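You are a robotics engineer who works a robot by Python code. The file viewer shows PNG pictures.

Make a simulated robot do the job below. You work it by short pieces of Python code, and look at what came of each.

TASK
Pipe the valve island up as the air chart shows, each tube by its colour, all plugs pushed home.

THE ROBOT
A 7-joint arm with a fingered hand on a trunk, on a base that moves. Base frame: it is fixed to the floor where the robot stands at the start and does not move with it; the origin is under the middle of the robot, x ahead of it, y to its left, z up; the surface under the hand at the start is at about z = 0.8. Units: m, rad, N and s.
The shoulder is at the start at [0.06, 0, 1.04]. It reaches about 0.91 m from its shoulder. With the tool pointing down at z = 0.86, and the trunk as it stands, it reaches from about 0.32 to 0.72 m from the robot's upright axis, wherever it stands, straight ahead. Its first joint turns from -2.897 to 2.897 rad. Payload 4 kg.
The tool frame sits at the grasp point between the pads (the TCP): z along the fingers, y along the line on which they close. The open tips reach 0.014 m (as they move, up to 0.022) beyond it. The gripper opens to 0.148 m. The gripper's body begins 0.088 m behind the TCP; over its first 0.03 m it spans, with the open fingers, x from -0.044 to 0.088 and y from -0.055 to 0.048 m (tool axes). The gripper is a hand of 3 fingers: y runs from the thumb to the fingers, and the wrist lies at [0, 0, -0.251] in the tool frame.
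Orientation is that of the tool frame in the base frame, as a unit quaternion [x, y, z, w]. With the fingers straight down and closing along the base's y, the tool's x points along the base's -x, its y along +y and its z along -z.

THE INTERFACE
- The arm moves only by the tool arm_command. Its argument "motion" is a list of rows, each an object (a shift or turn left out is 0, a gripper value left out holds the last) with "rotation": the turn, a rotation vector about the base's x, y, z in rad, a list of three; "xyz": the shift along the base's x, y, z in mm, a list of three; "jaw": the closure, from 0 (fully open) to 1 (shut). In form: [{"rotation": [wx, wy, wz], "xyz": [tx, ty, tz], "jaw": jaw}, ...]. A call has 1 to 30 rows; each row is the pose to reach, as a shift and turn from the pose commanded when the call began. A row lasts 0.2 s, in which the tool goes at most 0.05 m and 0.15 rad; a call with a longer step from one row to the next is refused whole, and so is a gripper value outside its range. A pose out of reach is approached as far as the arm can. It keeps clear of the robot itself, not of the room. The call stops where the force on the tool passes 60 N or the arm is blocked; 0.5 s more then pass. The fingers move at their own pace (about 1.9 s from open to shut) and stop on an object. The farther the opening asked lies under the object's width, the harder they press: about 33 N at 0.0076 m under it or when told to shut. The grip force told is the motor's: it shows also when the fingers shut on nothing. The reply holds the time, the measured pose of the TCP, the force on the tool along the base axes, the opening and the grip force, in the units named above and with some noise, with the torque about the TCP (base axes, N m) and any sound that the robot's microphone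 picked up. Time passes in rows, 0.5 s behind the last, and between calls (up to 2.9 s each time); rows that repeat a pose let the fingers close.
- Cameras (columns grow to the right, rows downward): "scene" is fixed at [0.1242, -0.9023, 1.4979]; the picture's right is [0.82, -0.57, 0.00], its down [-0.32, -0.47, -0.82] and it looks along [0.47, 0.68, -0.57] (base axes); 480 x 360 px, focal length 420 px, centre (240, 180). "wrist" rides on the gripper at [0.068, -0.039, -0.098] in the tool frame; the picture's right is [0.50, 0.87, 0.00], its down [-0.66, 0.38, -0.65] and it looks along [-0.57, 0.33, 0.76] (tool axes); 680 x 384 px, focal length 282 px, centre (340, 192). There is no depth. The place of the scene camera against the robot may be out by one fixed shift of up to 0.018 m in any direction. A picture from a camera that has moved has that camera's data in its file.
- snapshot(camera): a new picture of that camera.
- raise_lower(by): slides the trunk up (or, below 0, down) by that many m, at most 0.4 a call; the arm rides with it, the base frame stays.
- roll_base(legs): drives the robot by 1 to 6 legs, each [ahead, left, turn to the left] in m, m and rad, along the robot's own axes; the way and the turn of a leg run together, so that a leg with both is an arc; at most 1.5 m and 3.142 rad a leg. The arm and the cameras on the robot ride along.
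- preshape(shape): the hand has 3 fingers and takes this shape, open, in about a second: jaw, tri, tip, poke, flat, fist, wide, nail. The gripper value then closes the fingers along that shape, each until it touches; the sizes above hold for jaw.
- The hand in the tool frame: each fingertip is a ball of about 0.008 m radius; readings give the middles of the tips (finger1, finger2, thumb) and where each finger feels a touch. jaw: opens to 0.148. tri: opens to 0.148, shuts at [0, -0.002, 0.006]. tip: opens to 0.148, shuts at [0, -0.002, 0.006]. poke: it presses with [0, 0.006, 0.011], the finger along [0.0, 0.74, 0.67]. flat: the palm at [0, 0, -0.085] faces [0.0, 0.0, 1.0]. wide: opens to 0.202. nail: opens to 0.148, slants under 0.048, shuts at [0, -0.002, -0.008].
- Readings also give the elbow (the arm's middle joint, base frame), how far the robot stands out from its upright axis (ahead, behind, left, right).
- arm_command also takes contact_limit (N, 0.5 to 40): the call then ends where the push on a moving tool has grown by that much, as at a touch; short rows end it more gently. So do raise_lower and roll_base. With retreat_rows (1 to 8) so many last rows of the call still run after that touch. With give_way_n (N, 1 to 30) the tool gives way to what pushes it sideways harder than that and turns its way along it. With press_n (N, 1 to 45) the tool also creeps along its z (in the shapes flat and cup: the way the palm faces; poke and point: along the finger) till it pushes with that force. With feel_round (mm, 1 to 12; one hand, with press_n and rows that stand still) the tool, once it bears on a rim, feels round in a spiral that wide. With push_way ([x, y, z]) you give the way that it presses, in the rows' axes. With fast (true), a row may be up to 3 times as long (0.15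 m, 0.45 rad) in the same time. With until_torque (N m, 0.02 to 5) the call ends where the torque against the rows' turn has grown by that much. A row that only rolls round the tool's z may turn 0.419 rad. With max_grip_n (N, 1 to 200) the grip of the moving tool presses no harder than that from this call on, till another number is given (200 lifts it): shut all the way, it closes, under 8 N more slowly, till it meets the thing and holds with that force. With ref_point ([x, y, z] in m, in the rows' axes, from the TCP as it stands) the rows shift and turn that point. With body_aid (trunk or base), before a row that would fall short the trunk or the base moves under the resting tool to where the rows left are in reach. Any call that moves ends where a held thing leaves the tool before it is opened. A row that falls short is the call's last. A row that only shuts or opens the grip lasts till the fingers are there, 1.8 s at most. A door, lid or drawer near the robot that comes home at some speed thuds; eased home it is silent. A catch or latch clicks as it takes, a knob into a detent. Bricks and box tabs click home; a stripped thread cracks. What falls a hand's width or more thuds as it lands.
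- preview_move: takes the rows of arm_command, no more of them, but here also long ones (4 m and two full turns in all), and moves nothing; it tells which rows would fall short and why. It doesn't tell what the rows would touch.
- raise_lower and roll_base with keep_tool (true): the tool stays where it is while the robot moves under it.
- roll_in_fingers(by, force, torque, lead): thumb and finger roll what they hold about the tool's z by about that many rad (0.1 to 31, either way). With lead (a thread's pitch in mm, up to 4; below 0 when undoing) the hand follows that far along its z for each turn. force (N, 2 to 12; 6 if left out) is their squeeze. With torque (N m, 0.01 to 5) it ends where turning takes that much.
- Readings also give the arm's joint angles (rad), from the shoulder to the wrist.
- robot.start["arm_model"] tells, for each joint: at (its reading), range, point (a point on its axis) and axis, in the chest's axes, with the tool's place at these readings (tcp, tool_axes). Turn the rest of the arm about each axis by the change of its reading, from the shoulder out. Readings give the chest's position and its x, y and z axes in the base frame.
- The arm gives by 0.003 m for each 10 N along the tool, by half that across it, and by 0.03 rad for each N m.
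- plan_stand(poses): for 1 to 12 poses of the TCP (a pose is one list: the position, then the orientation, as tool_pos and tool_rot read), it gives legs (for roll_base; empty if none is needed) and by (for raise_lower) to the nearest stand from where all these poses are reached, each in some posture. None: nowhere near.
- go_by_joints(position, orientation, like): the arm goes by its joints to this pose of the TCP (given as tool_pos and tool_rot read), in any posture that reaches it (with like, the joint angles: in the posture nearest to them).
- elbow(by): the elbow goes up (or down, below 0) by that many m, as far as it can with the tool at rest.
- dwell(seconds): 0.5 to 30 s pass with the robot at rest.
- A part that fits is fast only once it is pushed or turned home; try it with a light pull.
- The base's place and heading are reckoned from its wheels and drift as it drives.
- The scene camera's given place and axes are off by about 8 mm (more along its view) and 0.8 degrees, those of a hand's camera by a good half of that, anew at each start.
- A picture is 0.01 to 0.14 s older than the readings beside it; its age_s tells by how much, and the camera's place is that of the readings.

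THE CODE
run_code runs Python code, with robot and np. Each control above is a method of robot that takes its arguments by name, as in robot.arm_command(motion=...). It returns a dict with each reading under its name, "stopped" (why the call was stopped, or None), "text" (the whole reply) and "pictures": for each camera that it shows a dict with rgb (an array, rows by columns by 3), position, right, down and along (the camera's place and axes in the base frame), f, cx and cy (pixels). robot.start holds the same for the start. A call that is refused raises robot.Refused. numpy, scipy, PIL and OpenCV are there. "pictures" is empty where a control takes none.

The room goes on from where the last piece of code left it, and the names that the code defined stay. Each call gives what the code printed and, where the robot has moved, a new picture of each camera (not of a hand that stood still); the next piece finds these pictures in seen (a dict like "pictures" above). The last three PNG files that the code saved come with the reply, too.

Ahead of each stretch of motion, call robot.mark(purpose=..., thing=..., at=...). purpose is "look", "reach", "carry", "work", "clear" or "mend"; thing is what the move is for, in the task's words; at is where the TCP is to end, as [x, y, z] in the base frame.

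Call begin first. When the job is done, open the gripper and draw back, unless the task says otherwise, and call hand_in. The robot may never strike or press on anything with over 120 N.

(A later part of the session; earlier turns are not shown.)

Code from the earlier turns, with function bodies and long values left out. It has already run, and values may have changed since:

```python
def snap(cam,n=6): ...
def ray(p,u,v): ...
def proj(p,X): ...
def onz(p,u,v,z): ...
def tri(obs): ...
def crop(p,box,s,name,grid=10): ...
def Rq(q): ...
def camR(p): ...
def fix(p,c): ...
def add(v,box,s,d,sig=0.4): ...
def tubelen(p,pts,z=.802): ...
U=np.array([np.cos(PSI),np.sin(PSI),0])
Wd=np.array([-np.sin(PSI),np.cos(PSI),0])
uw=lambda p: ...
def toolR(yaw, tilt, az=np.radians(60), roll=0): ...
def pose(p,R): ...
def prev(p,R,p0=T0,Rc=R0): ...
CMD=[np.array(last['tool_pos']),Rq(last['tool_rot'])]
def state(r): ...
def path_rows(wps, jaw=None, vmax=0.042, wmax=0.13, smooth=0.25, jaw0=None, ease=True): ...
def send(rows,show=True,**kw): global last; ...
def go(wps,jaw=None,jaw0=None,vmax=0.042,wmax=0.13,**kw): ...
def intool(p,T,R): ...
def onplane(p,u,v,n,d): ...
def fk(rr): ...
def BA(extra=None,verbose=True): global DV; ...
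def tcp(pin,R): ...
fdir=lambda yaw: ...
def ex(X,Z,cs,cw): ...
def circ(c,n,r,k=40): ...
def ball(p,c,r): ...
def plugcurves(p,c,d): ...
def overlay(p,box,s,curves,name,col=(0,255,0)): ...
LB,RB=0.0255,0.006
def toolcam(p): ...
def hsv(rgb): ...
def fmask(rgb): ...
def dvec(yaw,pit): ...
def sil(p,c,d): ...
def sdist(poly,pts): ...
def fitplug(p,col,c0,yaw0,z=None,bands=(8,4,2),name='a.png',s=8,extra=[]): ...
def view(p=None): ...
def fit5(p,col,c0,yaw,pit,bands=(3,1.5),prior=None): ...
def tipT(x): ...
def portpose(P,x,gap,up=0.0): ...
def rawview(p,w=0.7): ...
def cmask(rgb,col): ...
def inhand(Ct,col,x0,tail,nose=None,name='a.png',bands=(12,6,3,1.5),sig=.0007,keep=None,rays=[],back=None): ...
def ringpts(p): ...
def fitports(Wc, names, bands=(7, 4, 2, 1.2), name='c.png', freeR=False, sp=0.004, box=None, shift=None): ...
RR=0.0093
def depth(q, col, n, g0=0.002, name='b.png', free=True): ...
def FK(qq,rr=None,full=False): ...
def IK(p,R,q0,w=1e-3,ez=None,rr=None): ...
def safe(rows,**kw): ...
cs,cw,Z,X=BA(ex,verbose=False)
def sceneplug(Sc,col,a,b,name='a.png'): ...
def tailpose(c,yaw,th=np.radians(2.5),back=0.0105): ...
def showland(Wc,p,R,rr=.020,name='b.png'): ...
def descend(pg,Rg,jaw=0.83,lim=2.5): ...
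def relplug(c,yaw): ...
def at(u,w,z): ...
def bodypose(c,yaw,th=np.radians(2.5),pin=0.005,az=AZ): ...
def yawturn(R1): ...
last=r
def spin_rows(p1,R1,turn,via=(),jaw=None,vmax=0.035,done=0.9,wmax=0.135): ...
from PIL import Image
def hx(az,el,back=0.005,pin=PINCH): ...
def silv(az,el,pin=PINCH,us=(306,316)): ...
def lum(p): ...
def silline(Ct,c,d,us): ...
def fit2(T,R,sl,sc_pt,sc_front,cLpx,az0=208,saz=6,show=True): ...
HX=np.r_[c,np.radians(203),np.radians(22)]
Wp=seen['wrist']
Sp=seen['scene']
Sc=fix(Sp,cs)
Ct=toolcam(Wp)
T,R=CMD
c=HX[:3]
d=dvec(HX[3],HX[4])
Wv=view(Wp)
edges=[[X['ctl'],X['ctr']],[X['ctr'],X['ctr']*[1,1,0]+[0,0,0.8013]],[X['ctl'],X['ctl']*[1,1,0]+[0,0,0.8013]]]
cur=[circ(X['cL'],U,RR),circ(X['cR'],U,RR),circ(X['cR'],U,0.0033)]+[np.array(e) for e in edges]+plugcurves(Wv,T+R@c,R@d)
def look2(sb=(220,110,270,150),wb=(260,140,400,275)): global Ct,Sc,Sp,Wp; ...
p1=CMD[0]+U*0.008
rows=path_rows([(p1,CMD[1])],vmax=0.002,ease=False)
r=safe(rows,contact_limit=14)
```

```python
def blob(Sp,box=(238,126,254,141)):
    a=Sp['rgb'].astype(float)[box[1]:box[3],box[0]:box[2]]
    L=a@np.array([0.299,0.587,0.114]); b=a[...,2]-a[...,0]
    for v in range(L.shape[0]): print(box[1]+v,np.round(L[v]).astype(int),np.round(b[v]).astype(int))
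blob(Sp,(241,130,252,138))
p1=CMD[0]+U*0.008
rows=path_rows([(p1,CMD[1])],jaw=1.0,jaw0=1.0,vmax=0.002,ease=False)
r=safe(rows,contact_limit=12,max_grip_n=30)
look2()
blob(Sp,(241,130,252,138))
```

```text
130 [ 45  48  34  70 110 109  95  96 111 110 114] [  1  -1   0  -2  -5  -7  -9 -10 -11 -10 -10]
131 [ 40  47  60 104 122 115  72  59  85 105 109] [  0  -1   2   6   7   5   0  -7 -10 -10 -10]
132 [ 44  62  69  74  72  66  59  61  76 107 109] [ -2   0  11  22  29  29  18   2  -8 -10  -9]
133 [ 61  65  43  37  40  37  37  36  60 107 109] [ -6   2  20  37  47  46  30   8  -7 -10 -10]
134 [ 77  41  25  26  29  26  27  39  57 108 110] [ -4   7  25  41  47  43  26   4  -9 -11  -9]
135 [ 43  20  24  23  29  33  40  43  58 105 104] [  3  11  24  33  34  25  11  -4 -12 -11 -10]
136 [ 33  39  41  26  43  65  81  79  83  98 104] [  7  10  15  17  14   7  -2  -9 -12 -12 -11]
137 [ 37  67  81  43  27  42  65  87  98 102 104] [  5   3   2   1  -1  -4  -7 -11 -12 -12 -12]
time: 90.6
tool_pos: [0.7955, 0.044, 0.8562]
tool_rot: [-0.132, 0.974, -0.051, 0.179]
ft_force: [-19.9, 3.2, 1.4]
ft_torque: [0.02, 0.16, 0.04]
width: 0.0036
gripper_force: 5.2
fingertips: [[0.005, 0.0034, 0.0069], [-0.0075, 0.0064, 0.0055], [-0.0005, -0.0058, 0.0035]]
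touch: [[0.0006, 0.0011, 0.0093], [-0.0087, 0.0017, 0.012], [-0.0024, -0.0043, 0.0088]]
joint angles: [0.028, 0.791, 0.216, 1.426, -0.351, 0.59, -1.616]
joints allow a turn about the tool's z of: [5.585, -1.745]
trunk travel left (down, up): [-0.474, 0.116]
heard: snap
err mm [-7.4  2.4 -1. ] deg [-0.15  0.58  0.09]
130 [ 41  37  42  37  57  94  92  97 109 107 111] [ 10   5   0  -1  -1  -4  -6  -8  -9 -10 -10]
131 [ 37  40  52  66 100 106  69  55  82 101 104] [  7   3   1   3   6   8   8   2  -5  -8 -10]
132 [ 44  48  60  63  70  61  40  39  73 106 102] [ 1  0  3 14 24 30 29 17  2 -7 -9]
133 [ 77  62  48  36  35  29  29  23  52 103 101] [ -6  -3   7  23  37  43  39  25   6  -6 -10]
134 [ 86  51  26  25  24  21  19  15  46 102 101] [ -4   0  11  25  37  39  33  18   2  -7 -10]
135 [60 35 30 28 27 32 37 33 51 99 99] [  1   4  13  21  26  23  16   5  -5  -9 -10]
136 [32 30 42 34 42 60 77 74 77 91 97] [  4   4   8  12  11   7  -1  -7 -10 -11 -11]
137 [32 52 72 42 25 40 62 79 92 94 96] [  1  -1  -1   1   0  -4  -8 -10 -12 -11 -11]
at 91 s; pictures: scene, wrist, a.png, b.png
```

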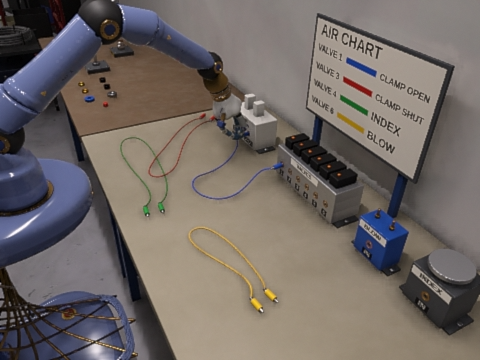

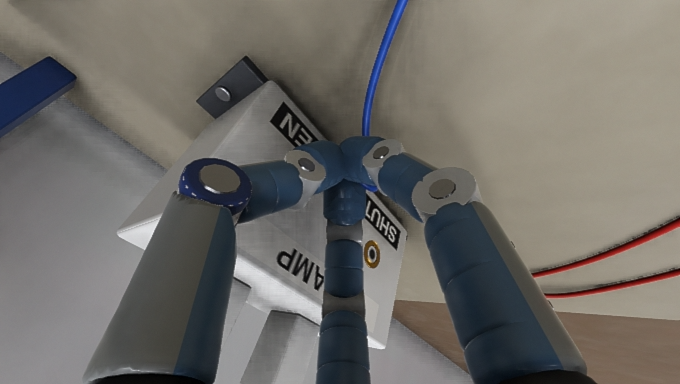

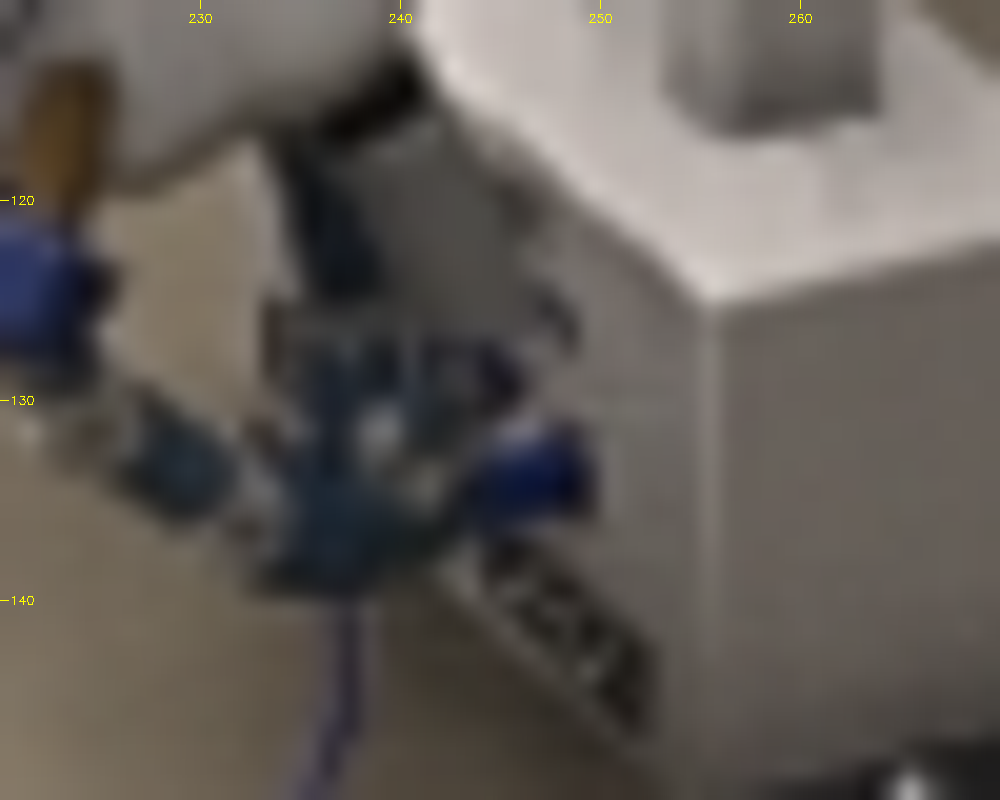

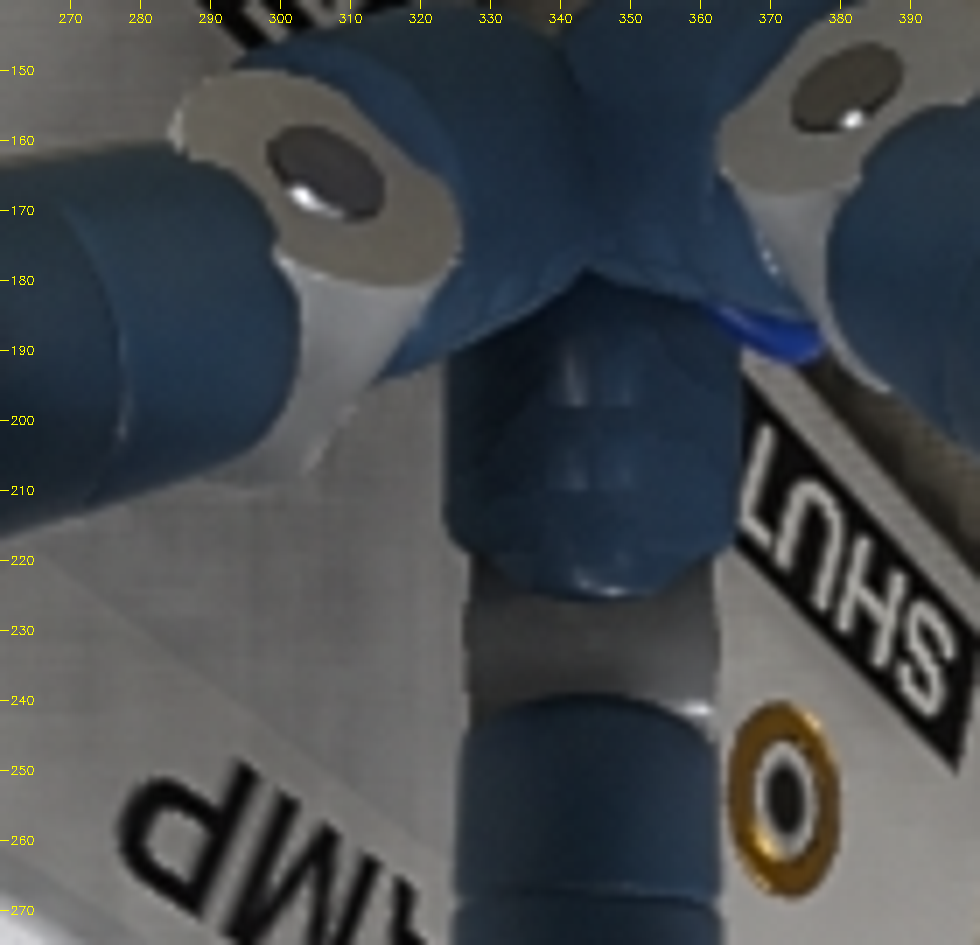

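```python
p1=CMD[0]-U*0.018
robot.mark(purpose='work',thing='light pull on blue plug in clamp OPEN port',at=[float(v) for v in p1])
rows=path_rows([(p1,CMD[1])],vmax=0.005,ease=False)
r=safe(rows)
look2()
blob(Sp,(241,130,252,138))
```

```text
time: 91.9
tool_pos: [0.7864, 0.0441, 0.8573]
tool_rot: [-0.131, 0.972, -0.053, 0.186]
ft_force: [5.1, -0.3, -1.0]
ft_torque: [0.02, -0.04, 0.01]
width: 0.0015
gripper_force: 7.8
fingertips: [[0.0028, 0.0004, 0.0063], [-0.0127, 0.0039, 0.0058], [-0.0003, -0.0083, 0.0043]]
joint angles: [0.024, 0.75, 0.206, 1.501, -0.36, 0.536, -1.595]
joints allow a turn about the tool's z of: [5.585, -1.92]
trunk travel left (down, up): [-0.474, 0.116]
err mm [1.3 0.1 0.1] deg [-0.26 -0.28  0.01]
130 [ 50  34  73 119 123 117 101 105 112 113 118] [  0   1  -4  -8 -10  -9  -8  -8 -10 -10 -10]
131 [ 40  58 127 138 134 120  75  60  89 112 115] [ -3  -3  -4  -3   1   6   8   3  -4  -9 -10]
132 [ 45  65 123 117  99  70  46  44  78 115 113] [ -3  -1   7  14  23  31  31  21   4  -7 -10]
133 [ 48  42  61  57  50  39  34  30  58 116 113] [ -2  10  25  38  47  51  47  32  10  -4 -10]
134 [ 47  28  32  34  33  32  27  19  49 114 113] [ 3 20 39 51 54 51 42 25  7 -5 -9]
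135 [ 29  21  32  31  35  38  43  39  56 109 108] [  5  22  37  45  41  33  22  10  -1  -8 -10]
136 [ 19  39  52  37  59  72  90  84  83 100 104] [  5  12  21  23  19  10   2  -5  -8 -10 -11]
137 [ 45  93 105  59  58  52  73  92  98 102 105] [  1   1   2   4   1  -3  -7  -9 -10 -11 -12]
at 92 s; pictures: scene, wrist, a.png, b.png
```

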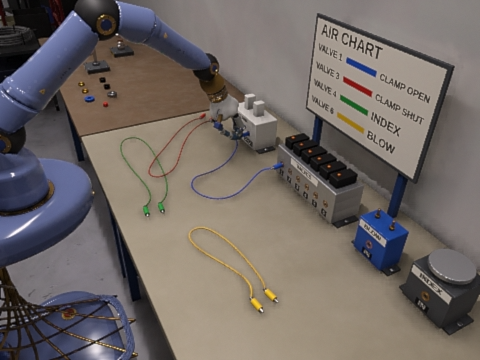

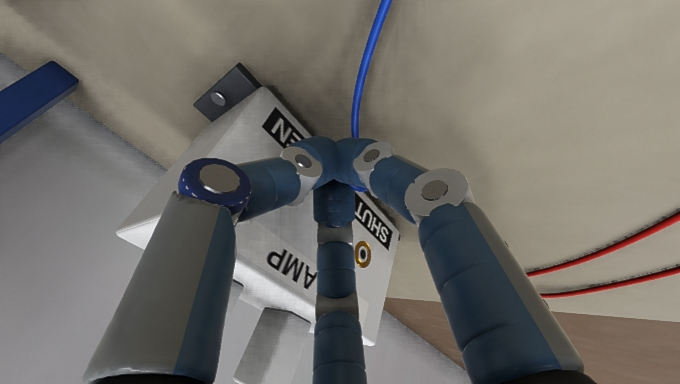

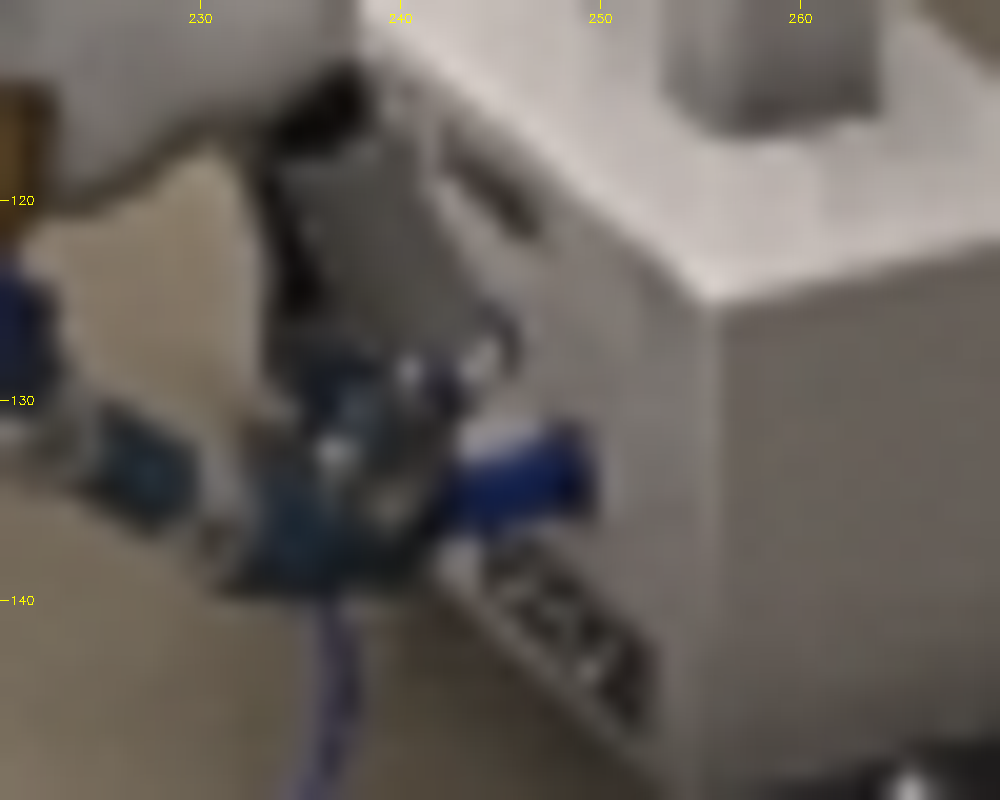

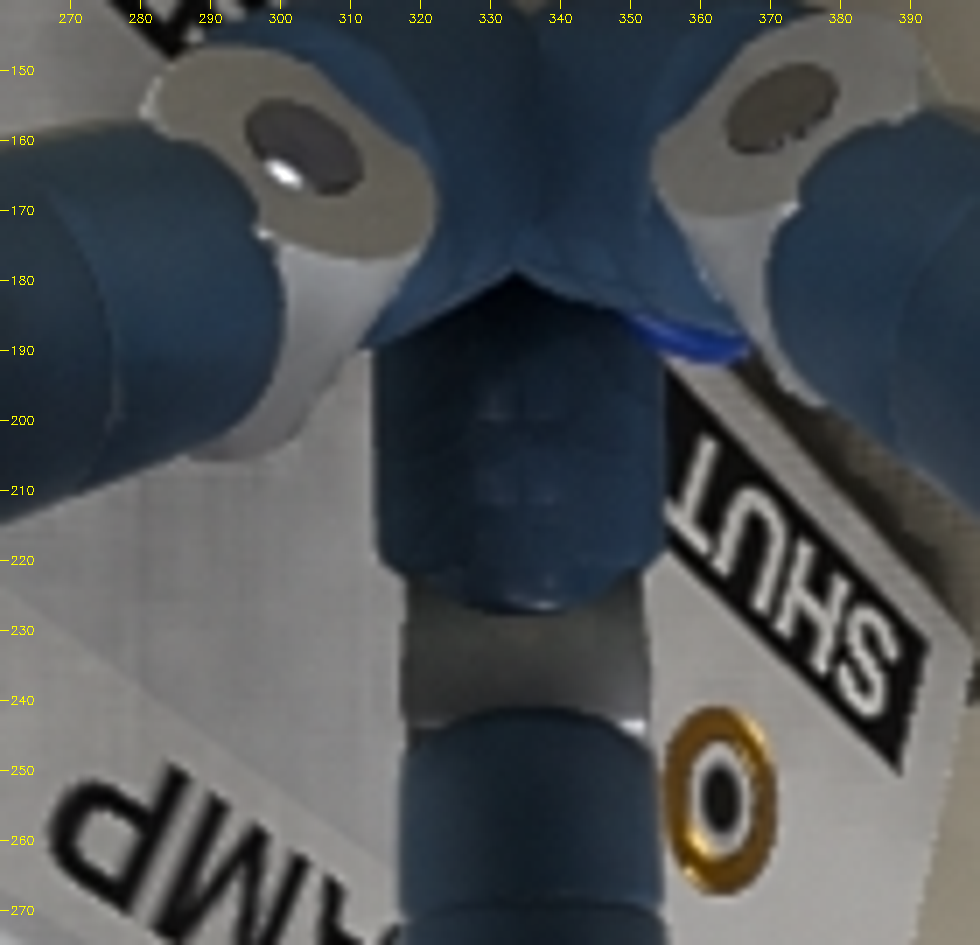

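```python
p0,R0=CMD
p1=p0-U*0.012+np.array([0,0,0.04])
robot.mark(purpose='clear',thing='blue plug in clamp OPEN port',at=[float(v) for v in p1])
def row(p,R,jaw=None):
    from scipy.spatial.transform import Rotation as Ro
    o={'xyz':[float(v) for v in (p-CMD[0])*1000],'rotation':[float(v) for v in Ro.from_matrix(R@CMD[1].T).as_rotvec()]}
    if jaw is not None: o['jaw']=float(jaw)
    return o
rows=[row(p0+U*0.001,R0,0.88),row(p0+np.array([0,0,0.003]),R0,0.82),row(p0-U*0.003+np.array([0,0,0.013]),R0,0.8),row(p0-U*0.008+np.array([0,0,0.028]),R0,0.8),row(p1,R0,0.8)]
r=safe(rows)
Wp=r['pictures']['wrist']
crop(Wp,(200,80,420,300),5,'a.png')
```

```text
time: 93.4
tool_pos: [0.7732, 0.0483, 0.8966]
tool_rot: [-0.131, 0.972, -0.052, 0.186]
ft_force: [0.2, 0.1, 0.4]
ft_torque: [-0.04, 0.03, -0.02]
width: 0.0297
gripper_force: 0.0
fingertips: [[0.0207, 0.0117, 0.0058], [-0.0199, 0.012, 0.006], [0.0004, -0.0238, 0.0055]]
joint angles: [0.023, 0.654, 0.204, 1.538, -0.309, 0.593, -1.632]
joints allow a turn about the tool's z of: [5.585, -1.745]
trunk travel left (down, up): [-0.474, 0.116]
err mm [ 0.   2.7 -0.6] deg [-0.15 -0.26  0.03]
Traceback (most recent call last):
  File "code79", line 12, in <module>
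    Wp=r['pictures']['wrist']
       ~~~~~~~~~~~~~^^^^^^^^^
KeyError: 'wrist'
at 93 s; pictures: scene, wrist
```

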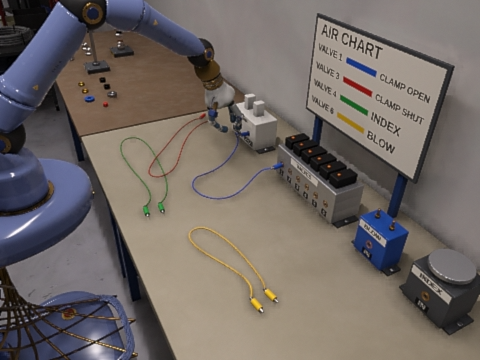

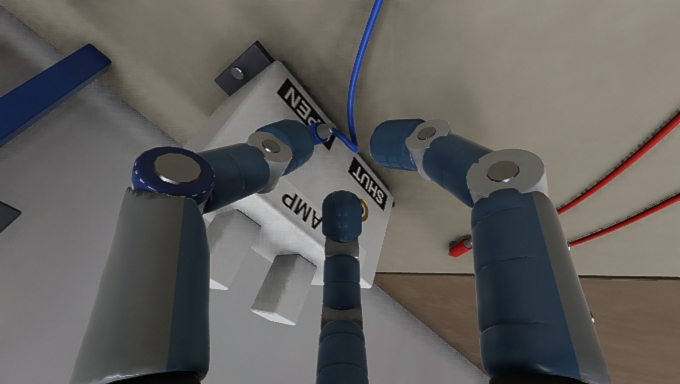

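```python
Wp=seen['wrist']; Sp=seen['scene']; Sc=fix(Sp,cs); Wv=view(Wp)
T,R=CMD
cam=T+R@Ct['position']
print(cam,proj(Sc,cam))
overlay(Sc,(195,70,285,150),11,[ball(Sc,cam,0.015),ball(Sc,cam,0.002),np.array([X['ctl'],X['ctr'],X['ctb']])],'a.png')
for n in ('redB','redA'):
    pg,Rg=bodypose(X[n],np.radians(34))
    cm=pg+Rg@Ct['position']
    print(n,pg,cm,'u,w cam',uw(cm),'corner',uw(X['ctl']))
    print(IK(pg,Rg,np.array(last['joint angles'] if 'joint angles' in last else last.get('joint_angles'))))
print(last.keys())
pv,Rv=portpose(X['v3'],HX,-0.022)
print(IK(pv,Rv,np.array([-0.4,0.8,0.2,1.4,-0.3,0.5,-1.8])))
crop(Wp,(290,100,380,170),12,'b.png')
```

```text
[ 0.6871 -0.0051  0.9721] [217.1111 115.1886]
redB [0.8251 0.2531 0.8153] [0.8284 0.1747 0.9125] u,w cam [0.7975 0.2841 0.9125] corner [0.8208 0.2681 0.8997]
(array([-0.3297,  1.4475,  0.7131,  0.2204, -0.699 ,  1.4481, -2.3468]), np.float64(0.0926745870069256))
redA [0.8049 0.2879 0.8153] [0.8082 0.2095 0.9125] u,w cam [0.7728 0.3159 0.9125] corner [0.8208 0.2681 0.8997]
(array([-0.4091,  1.4325,  0.4748,  0.2204, -0.462 ,  1.456 , -2.311 ]), np.float64(0.03573785430210396))
dict_keys(['stopped', 'text', 'time', 'tool_pos', 'tool_rot', 'ft_force', 'ft_torque', 'width', 'gripper_force', 'shape', 'fingertips', 'joint angles', 'elbow', "joints allow a turn about the tool's z of", 'trunk travel left (down, up)', 'robot x, y, heading', 'stands out', 'chest position', 'chest axes', 'pictures'])
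(array([ 0.5283,  0.9305,  0.2701,  1.1626, -0.1054,  0.7101, -2.3055]), np.float64(9.921409623205454e-07))
at 93 s; pictures: a.png, b.png
```

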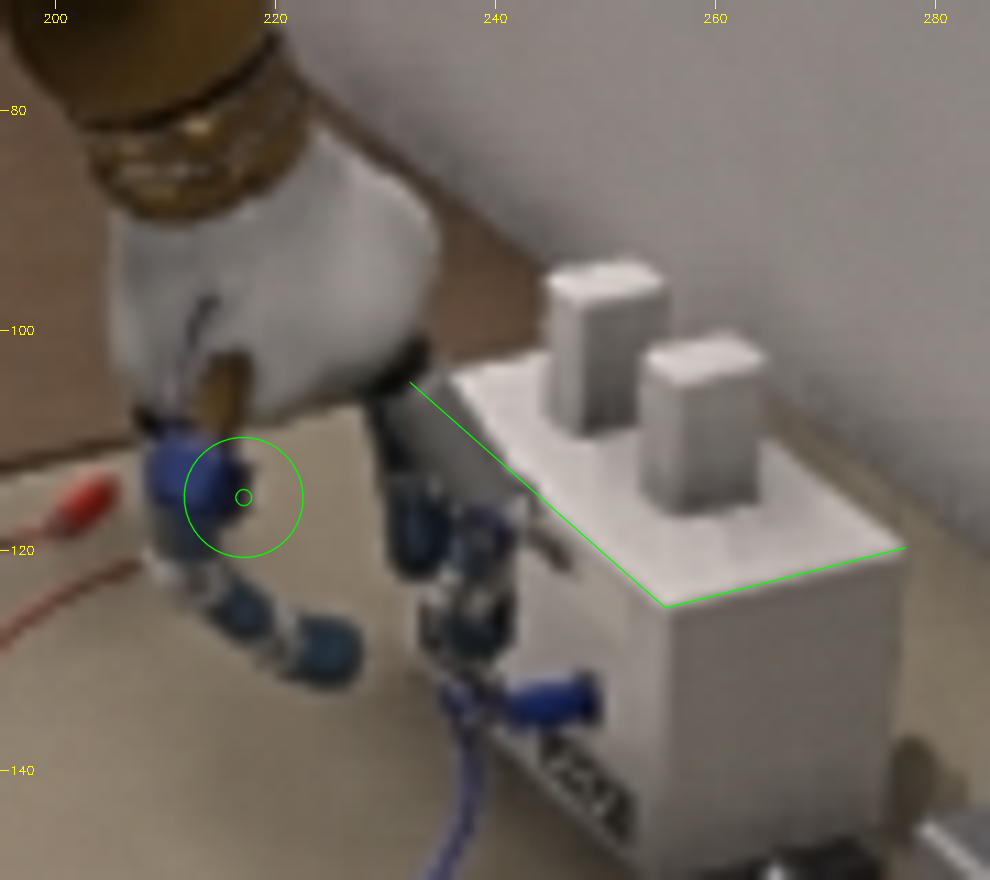

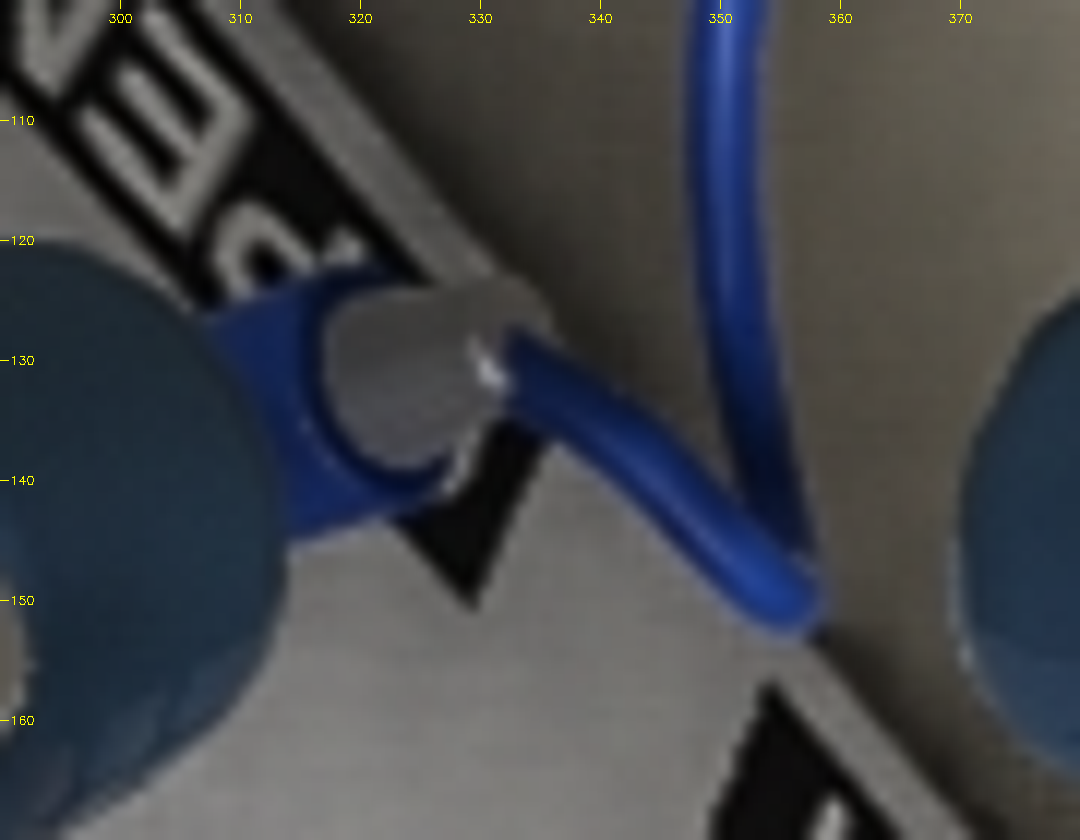

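```python
q0=np.array([-0.3,1.1,0.3,0.7,-0.3,1.2,-2.3])
for n in ('redB','redA'):
  for th in (2.5,5,8):
    out=[]
    for du,dw in ((0,0),(0,0.04),(0,0.08),(0.015,0.0),(0.015,0.05),(0.015,0.08)):
        pg,Rg=bodypose(X[n],np.radians(34),th=np.radians(th))
        q,e=IK(pg-U*du-Wd*dw,Rg,q0)
        out.append((round(q[3],2),round(float(e),3)))
    print(n,th,[(float(a),b) for a,b in out])
pg,Rg=bodypose(X['redB'],np.radians(34))
print(robot.preview_move(motion=[row(pg+[0,0,0.1],Rg),row(pg,Rg)])['text'])
from scipy.spatial.transform import Rotation as Ro
pa,Ra=bodypose(X['redA'],np.radians(34))
pl,Rl=portpose(X['cL'],HX,-0.022)
P=lambda p,R:[float(v) for v in np.r_[p,Ro.from_matrix(R).as_quat()]]
print(robot.plan_stand(poses=[P(pg,Rg),P(pa,Ra),P(pv,Rv),P(pl,Rl)])['text'])
Image.fromarray(Sp['rgb']).resize((1440,1080),Image.LANCZOS).save('a.png')
```

```text
redB 2.5 [(0.22, 0.093), (0.22, 0.001), (0.61, 0.0), (0.22, 0.007), (0.68, 0.0), (0.79, 0.0)]
redB 5 [(0.22, 0.027), (0.57, 0.0), (0.74, 0.0), (0.56, 0.0), (0.8, 0.0), (0.89, 0.0)]
redB 8 [(0.54, 0.0), (0.74, 0.0), (0.87, 0.0), (0.74, 0.0), (0.92, 0.0), (0.99, 0.0)]
redA 2.5 [(0.22, 0.036), (0.59, 0.0), (0.78, 0.0), (0.52, 0.0), (0.81, 0.0), (0.92, 0.0)]
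redA 5 [(0.47, 0.0), (0.73, 0.0), (0.88, 0.0), (0.69, 0.0), (0.91, 0.0), (1.0, 0.0)]
redA 8 [(0.69, 0.0), (0.87, 0.0), (0.99, 0.0), (0.84, 0.0), (1.02, 0.0), (1.1, 0.0)]
would fall short: row 1, 2 (row 1: the arm is stretched; short by 0.026 m and 0.105 rad; no clear posture reaches the last pose from here; it does with the base 0.1 m ahead and 0.0 to the left; it does with the tool turned by [0.087, -0.244, 0.0] rad about the base axes; with body_aid the robot looks for a place from which the rows are in reach)
fingertips at the last pose, as now bent (base frame): [[0.806, 0.241, 0.809], [0.823, 0.277, 0.81], [0.846, 0.244, 0.81]]
legs: [[0.225, 0.0, 0.0]]
by: 0.1
at 93 s; pictures: scene, wrist, a.png
```

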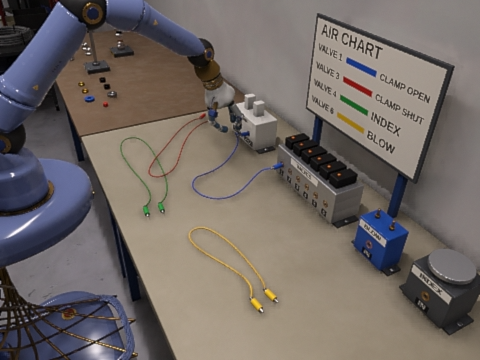

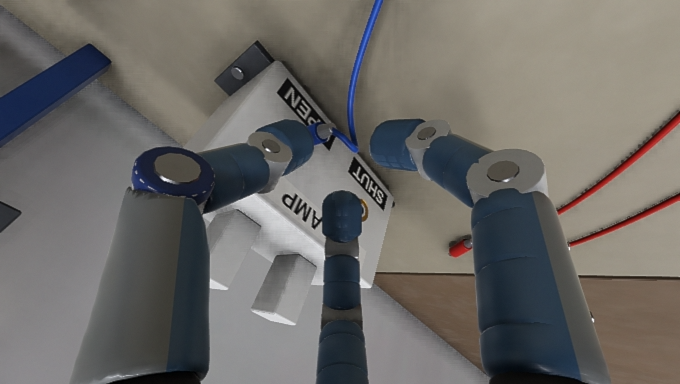

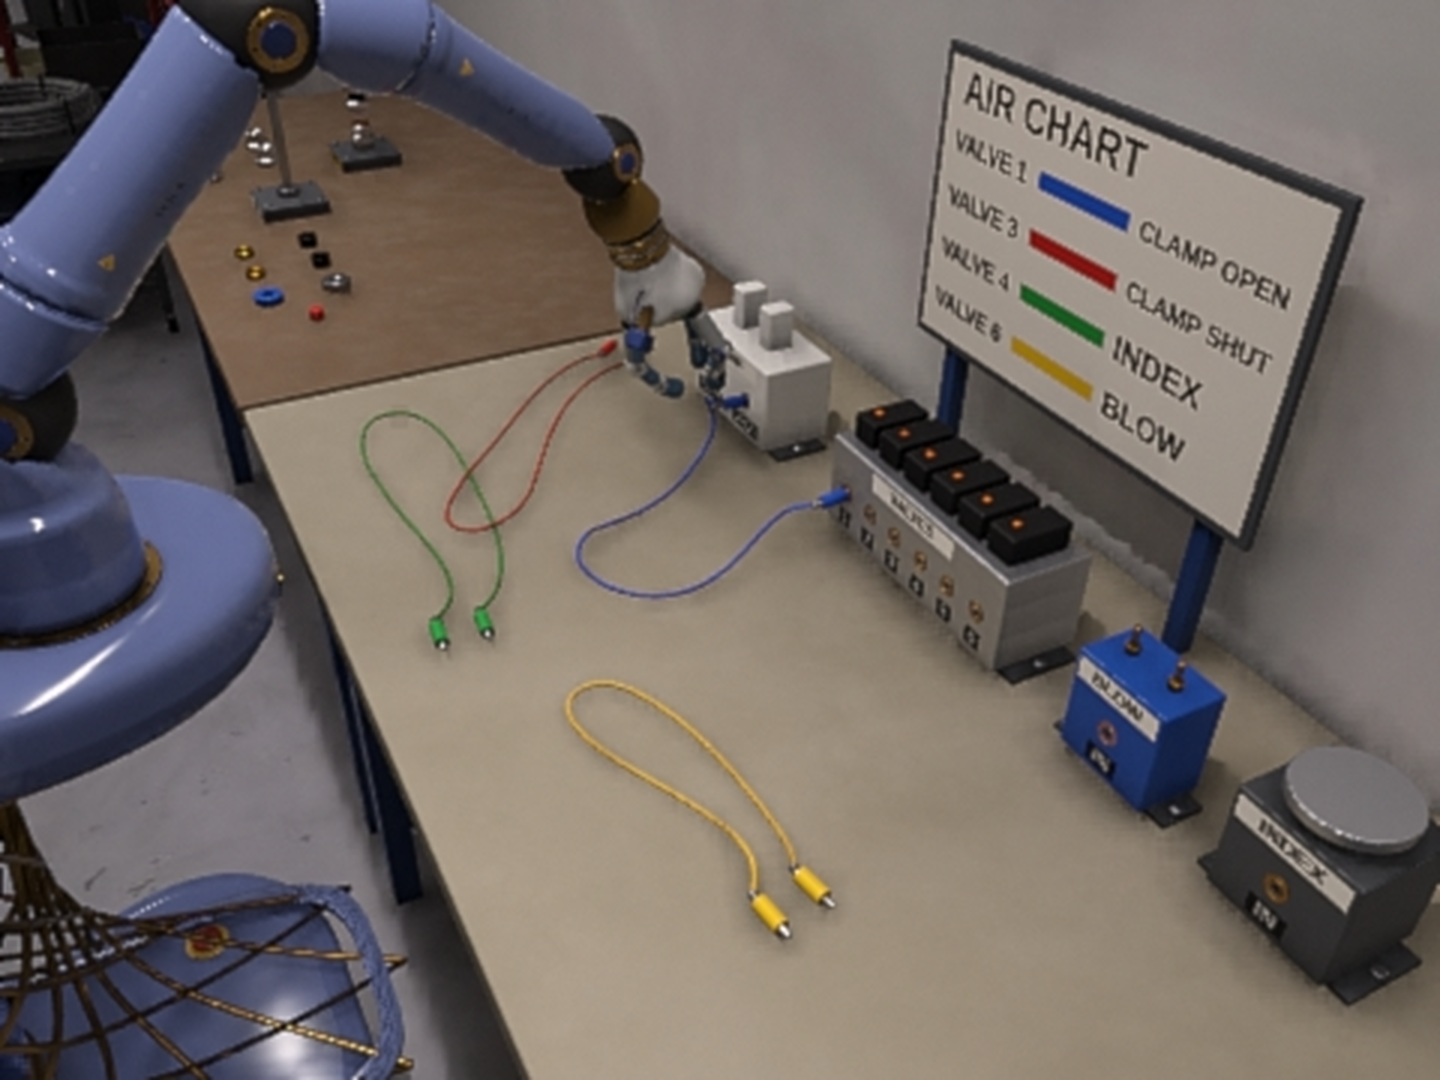

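```python
bx=np.array([0.1022,0.0719,0]); print('base uw',uw(bx))
pts=[(120,920),(170,890),(240,875),(300,887),(345,890),(385,935),(405,960),(402,1010),(410,1065)]
for z in (0.15,0.2,0.25,0.3):
    o=[]
    for a,b in pts:
        q=uw(onz(Sc,a/3,b/3,z))[:2]-uw(bx)[:2]
        o.append((round(float(q[0]),3),round(float(q[1]),3),round(float(np.hypot(*q)),3)))
    print(z,o)
for a,b in ((398,903),(422,897),(372,832),(383,828)): print('leg',uw(onz(Sc,a/3,b/3,0.0)))
crop(Sp,(0,220,170,360),6,'a.png')
for th in (2.5,4,5,6):
  for du,dw in ((0,0.04),(0.01,0.04),(0.01,0.06),(0.0,0.08)):
    pg,Rg=bodypose(X['redB'],np.radians(34),th=np.radians(th)); s=U*du+Wd*dw
    t=robot.preview_move(motion=[row(pg-s+[0,0,0.05],Rg),row(pg-s-[0,0,0.002],Rg)])['text']
    print(th,du,dw,t.split('\n')[0][:110])
```

```text
base uw [0.0916 0.0849 0.    ]
0.15 [(-0.029, 0.309, 0.311), (0.035, 0.331, 0.333), (0.121, 0.315, 0.338), (0.188, 0.26, 0.32), (0.239, 0.228, 0.331), (0.267, 0.134, 0.299), (0.279, 0.086, 0.292), (0.256, 0.018, 0.256), (0.244, -0.057, 0.25)]
0.2 [(-0.023, 0.262, 0.263), (0.039, 0.283, 0.286), (0.122, 0.268, 0.295), (0.186, 0.214, 0.284), (0.236, 0.184, 0.299), (0.262, 0.094, 0.279), (0.274, 0.047, 0.278), (0.252, -0.018, 0.252), (0.24, -0.091, 0.257)]
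0.25 [(-0.016, 0.215, 0.216), (0.043, 0.235, 0.239), (0.123, 0.221, 0.253), (0.185, 0.169, 0.25), (0.232, 0.14, 0.271), (0.258, 0.053, 0.263), (0.269, 0.008, 0.269), (0.248, -0.055, 0.254), (0.236, -0.124, 0.267)]
0.3 [(-0.01, 0.168, 0.168), (0.047, 0.187, 0.193), (0.124, 0.174, 0.213), (0.183, 0.124, 0.221), (0.229, 0.096, 0.248), (0.253, 0.012, 0.254), (0.264, -0.03, 0.266), (0.244, -0.091, 0.26), (0.233, -0.158, 0.281)]
leg [0.4039 0.3875 0.    ]
leg [0.4382 0.3825 0.    ]
leg [0.4058 0.5377 0.    ]
leg [0.4231 0.5381 0.    ]
2.5 0 0.04 every row is in reach
2.5 0.01 0.04 every row is in reach
2.5 0.01 0.06 every row is in reach
2.5 0.0 0.08 every row is in reach
4 0 0.04 every row is in reach
4 0.01 0.04 every row is in reach
4 0.01 0.06 every row is in reach
4 0.0 0.08 every row is in reach
5 0 0.04 every row is in reach
5 0.01 0.04 every row is in reach
5 0.01 0.06 every row is in reach
5 0.0 0.08 every row is in reach
6 0 0.04 every row is in reach
6 0.01 0.04 every row is in reach
6 0.01 0.06 every row is in reach
6 0.0 0.08 every row is in reach
at 93 s; pictures: scene, wrist, a.png
```

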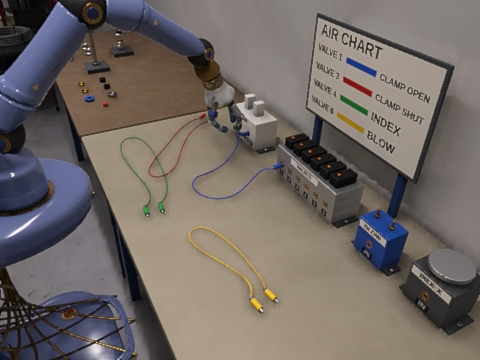

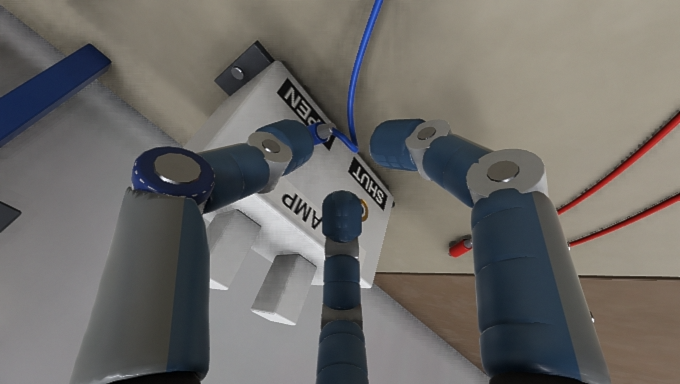

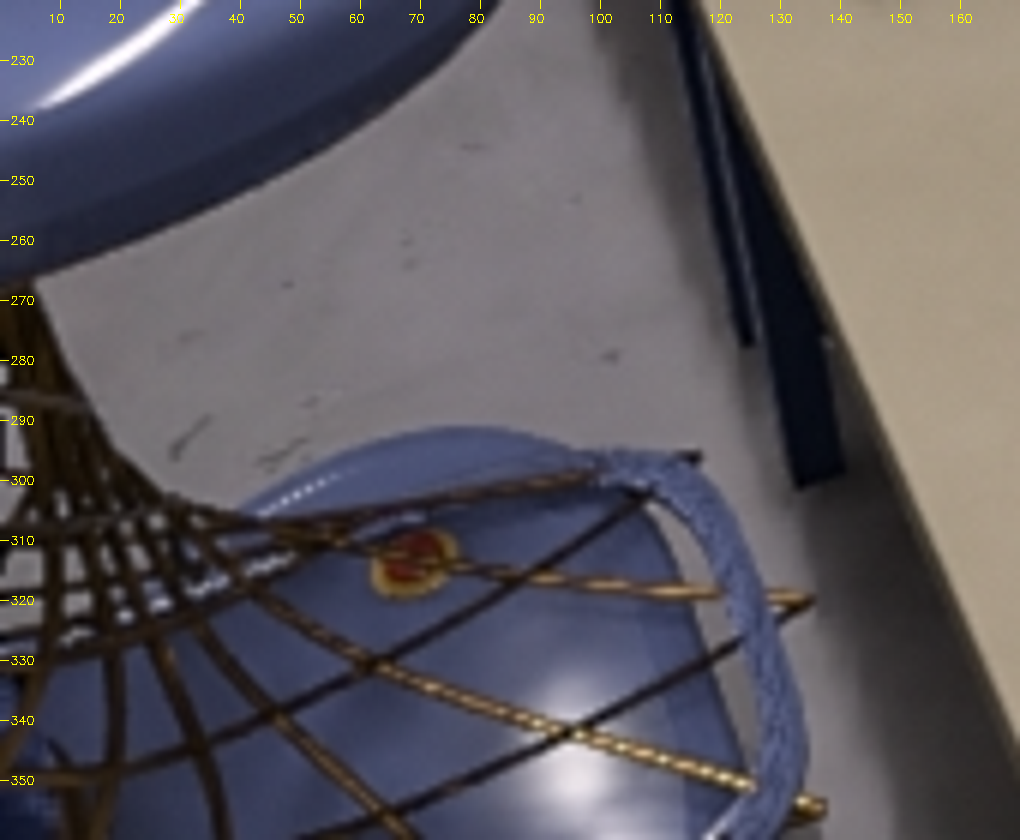

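```python
tgt=CMD[0]+U*0.004+Wd*0.075
robot.mark(purpose='reach',thing='red tube plug',at=[float(v) for v in tgt])
b0=np.array(last['robot x, y, heading'])
r=robot.roll_base(legs=[[0.004,0.075,0.0]])
print(r['text'])
last=r
b1=np.array(r['robot x, y, heading']); print(b1-b0)
CMD=[np.array(r['tool_pos']),Ro.from_quat(r['tool_rot']).as_matrix()]
```

```text
time: 94.7
tool_pos: [0.7869, 0.122, 0.8981]
tool_rot: [-0.131, 0.973, -0.053, 0.185]
ft_force: [-0.4, 0.3, -0.7]
ft_torque: [-0.05, 0.02, 0.02]
width: 0.0297
gripper_force: 0.0
shape: jaw
fingertips: [[0.0207, 0.0117, 0.0058], [-0.0199, 0.012, 0.006], [0.0004, -0.0238, 0.0055]]
joint angles: [0.024, 0.654, 0.204, 1.536, -0.309, 0.595, -1.632]
elbow: [0.4091, 0.113, 1.2807]
trunk travel left (down, up): [-0.474, 0.116]
robot x, y, heading: [0.1142, 0.1503, -0.13]
stands out: [0.701, 0.354, 0.313, 0.308]
chest position: [0.1179, 0.1514, 1.038]
chest axes: [[0.9914, -0.1305, -0.0001], [0.1305, 0.9914, -0.0006], [0.0002, 0.0006, 1.0]]
[0.012  0.0784 0.004 ]
at 95 s; pictures: scene, wrist
```

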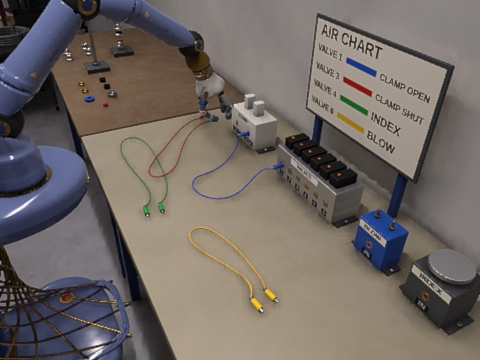

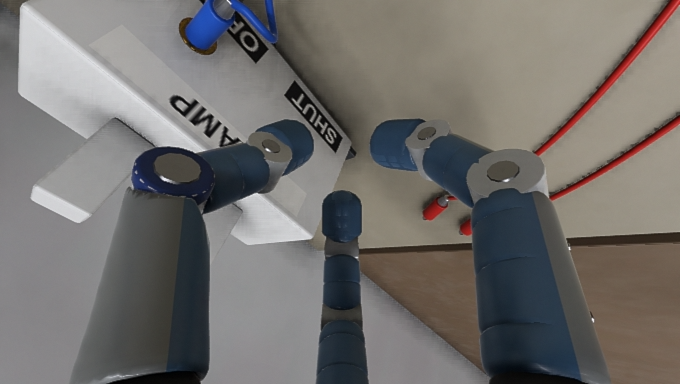

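```python
Wp=seen['wrist']; Sp=seen['scene']; Sc=fix(Sp,cs)
pold=p1.copy(); Rold=R0
dz=Ro.from_rotvec([0,0,b1[2]-b0[2]]).as_matrix()
pc=np.r_[b1[:2],0]+dz@(pold-np.r_[b0[:2],0]); print(pc,CMD[0])
CMD=[(pc+CMD[0])/2,dz@Rold]
Wv=view(Wp)
cur=[circ(X['cL'],U,RR),circ(X['cR'],U,RR)]+[np.array(e) for e in edges]+plugcurves(Wv,X['cR']-U*(LB/2+0.002),U)
overlay(Wv,(0,0,400,260),3,cur,'a.png')
q,Tt,Rt=fitports(Wv,['cR'],box=(160,0,280,70))
print(Tt-CMD[0])
print(depth(q,'blue','cR'))
```

```text
[0.7853 0.1267 0.8972] [0.7869 0.122  0.8981]
cam shift uwz [-1.4 -2.4  0.5] turn [-0.02  0.   -0.01] R 9.3 sd [1.1 0.7 0.9] n {'cR': 128} cost 1.4
[-0.0013 -0.0029  0.0005]
Traceback (most recent call last):
  File "code84", line 12, in <module>
    print(depth(q,'blue','cR'))
          ~~~~~^^^^^^^^^^^^^^^
  File "code40", line 11, in depth
    pts=edges(q,col,*cd(x),b);c,d=cd(x)
TypeError: 'list' object is not callable
at 95 s; pictures: a.png, c.png
```

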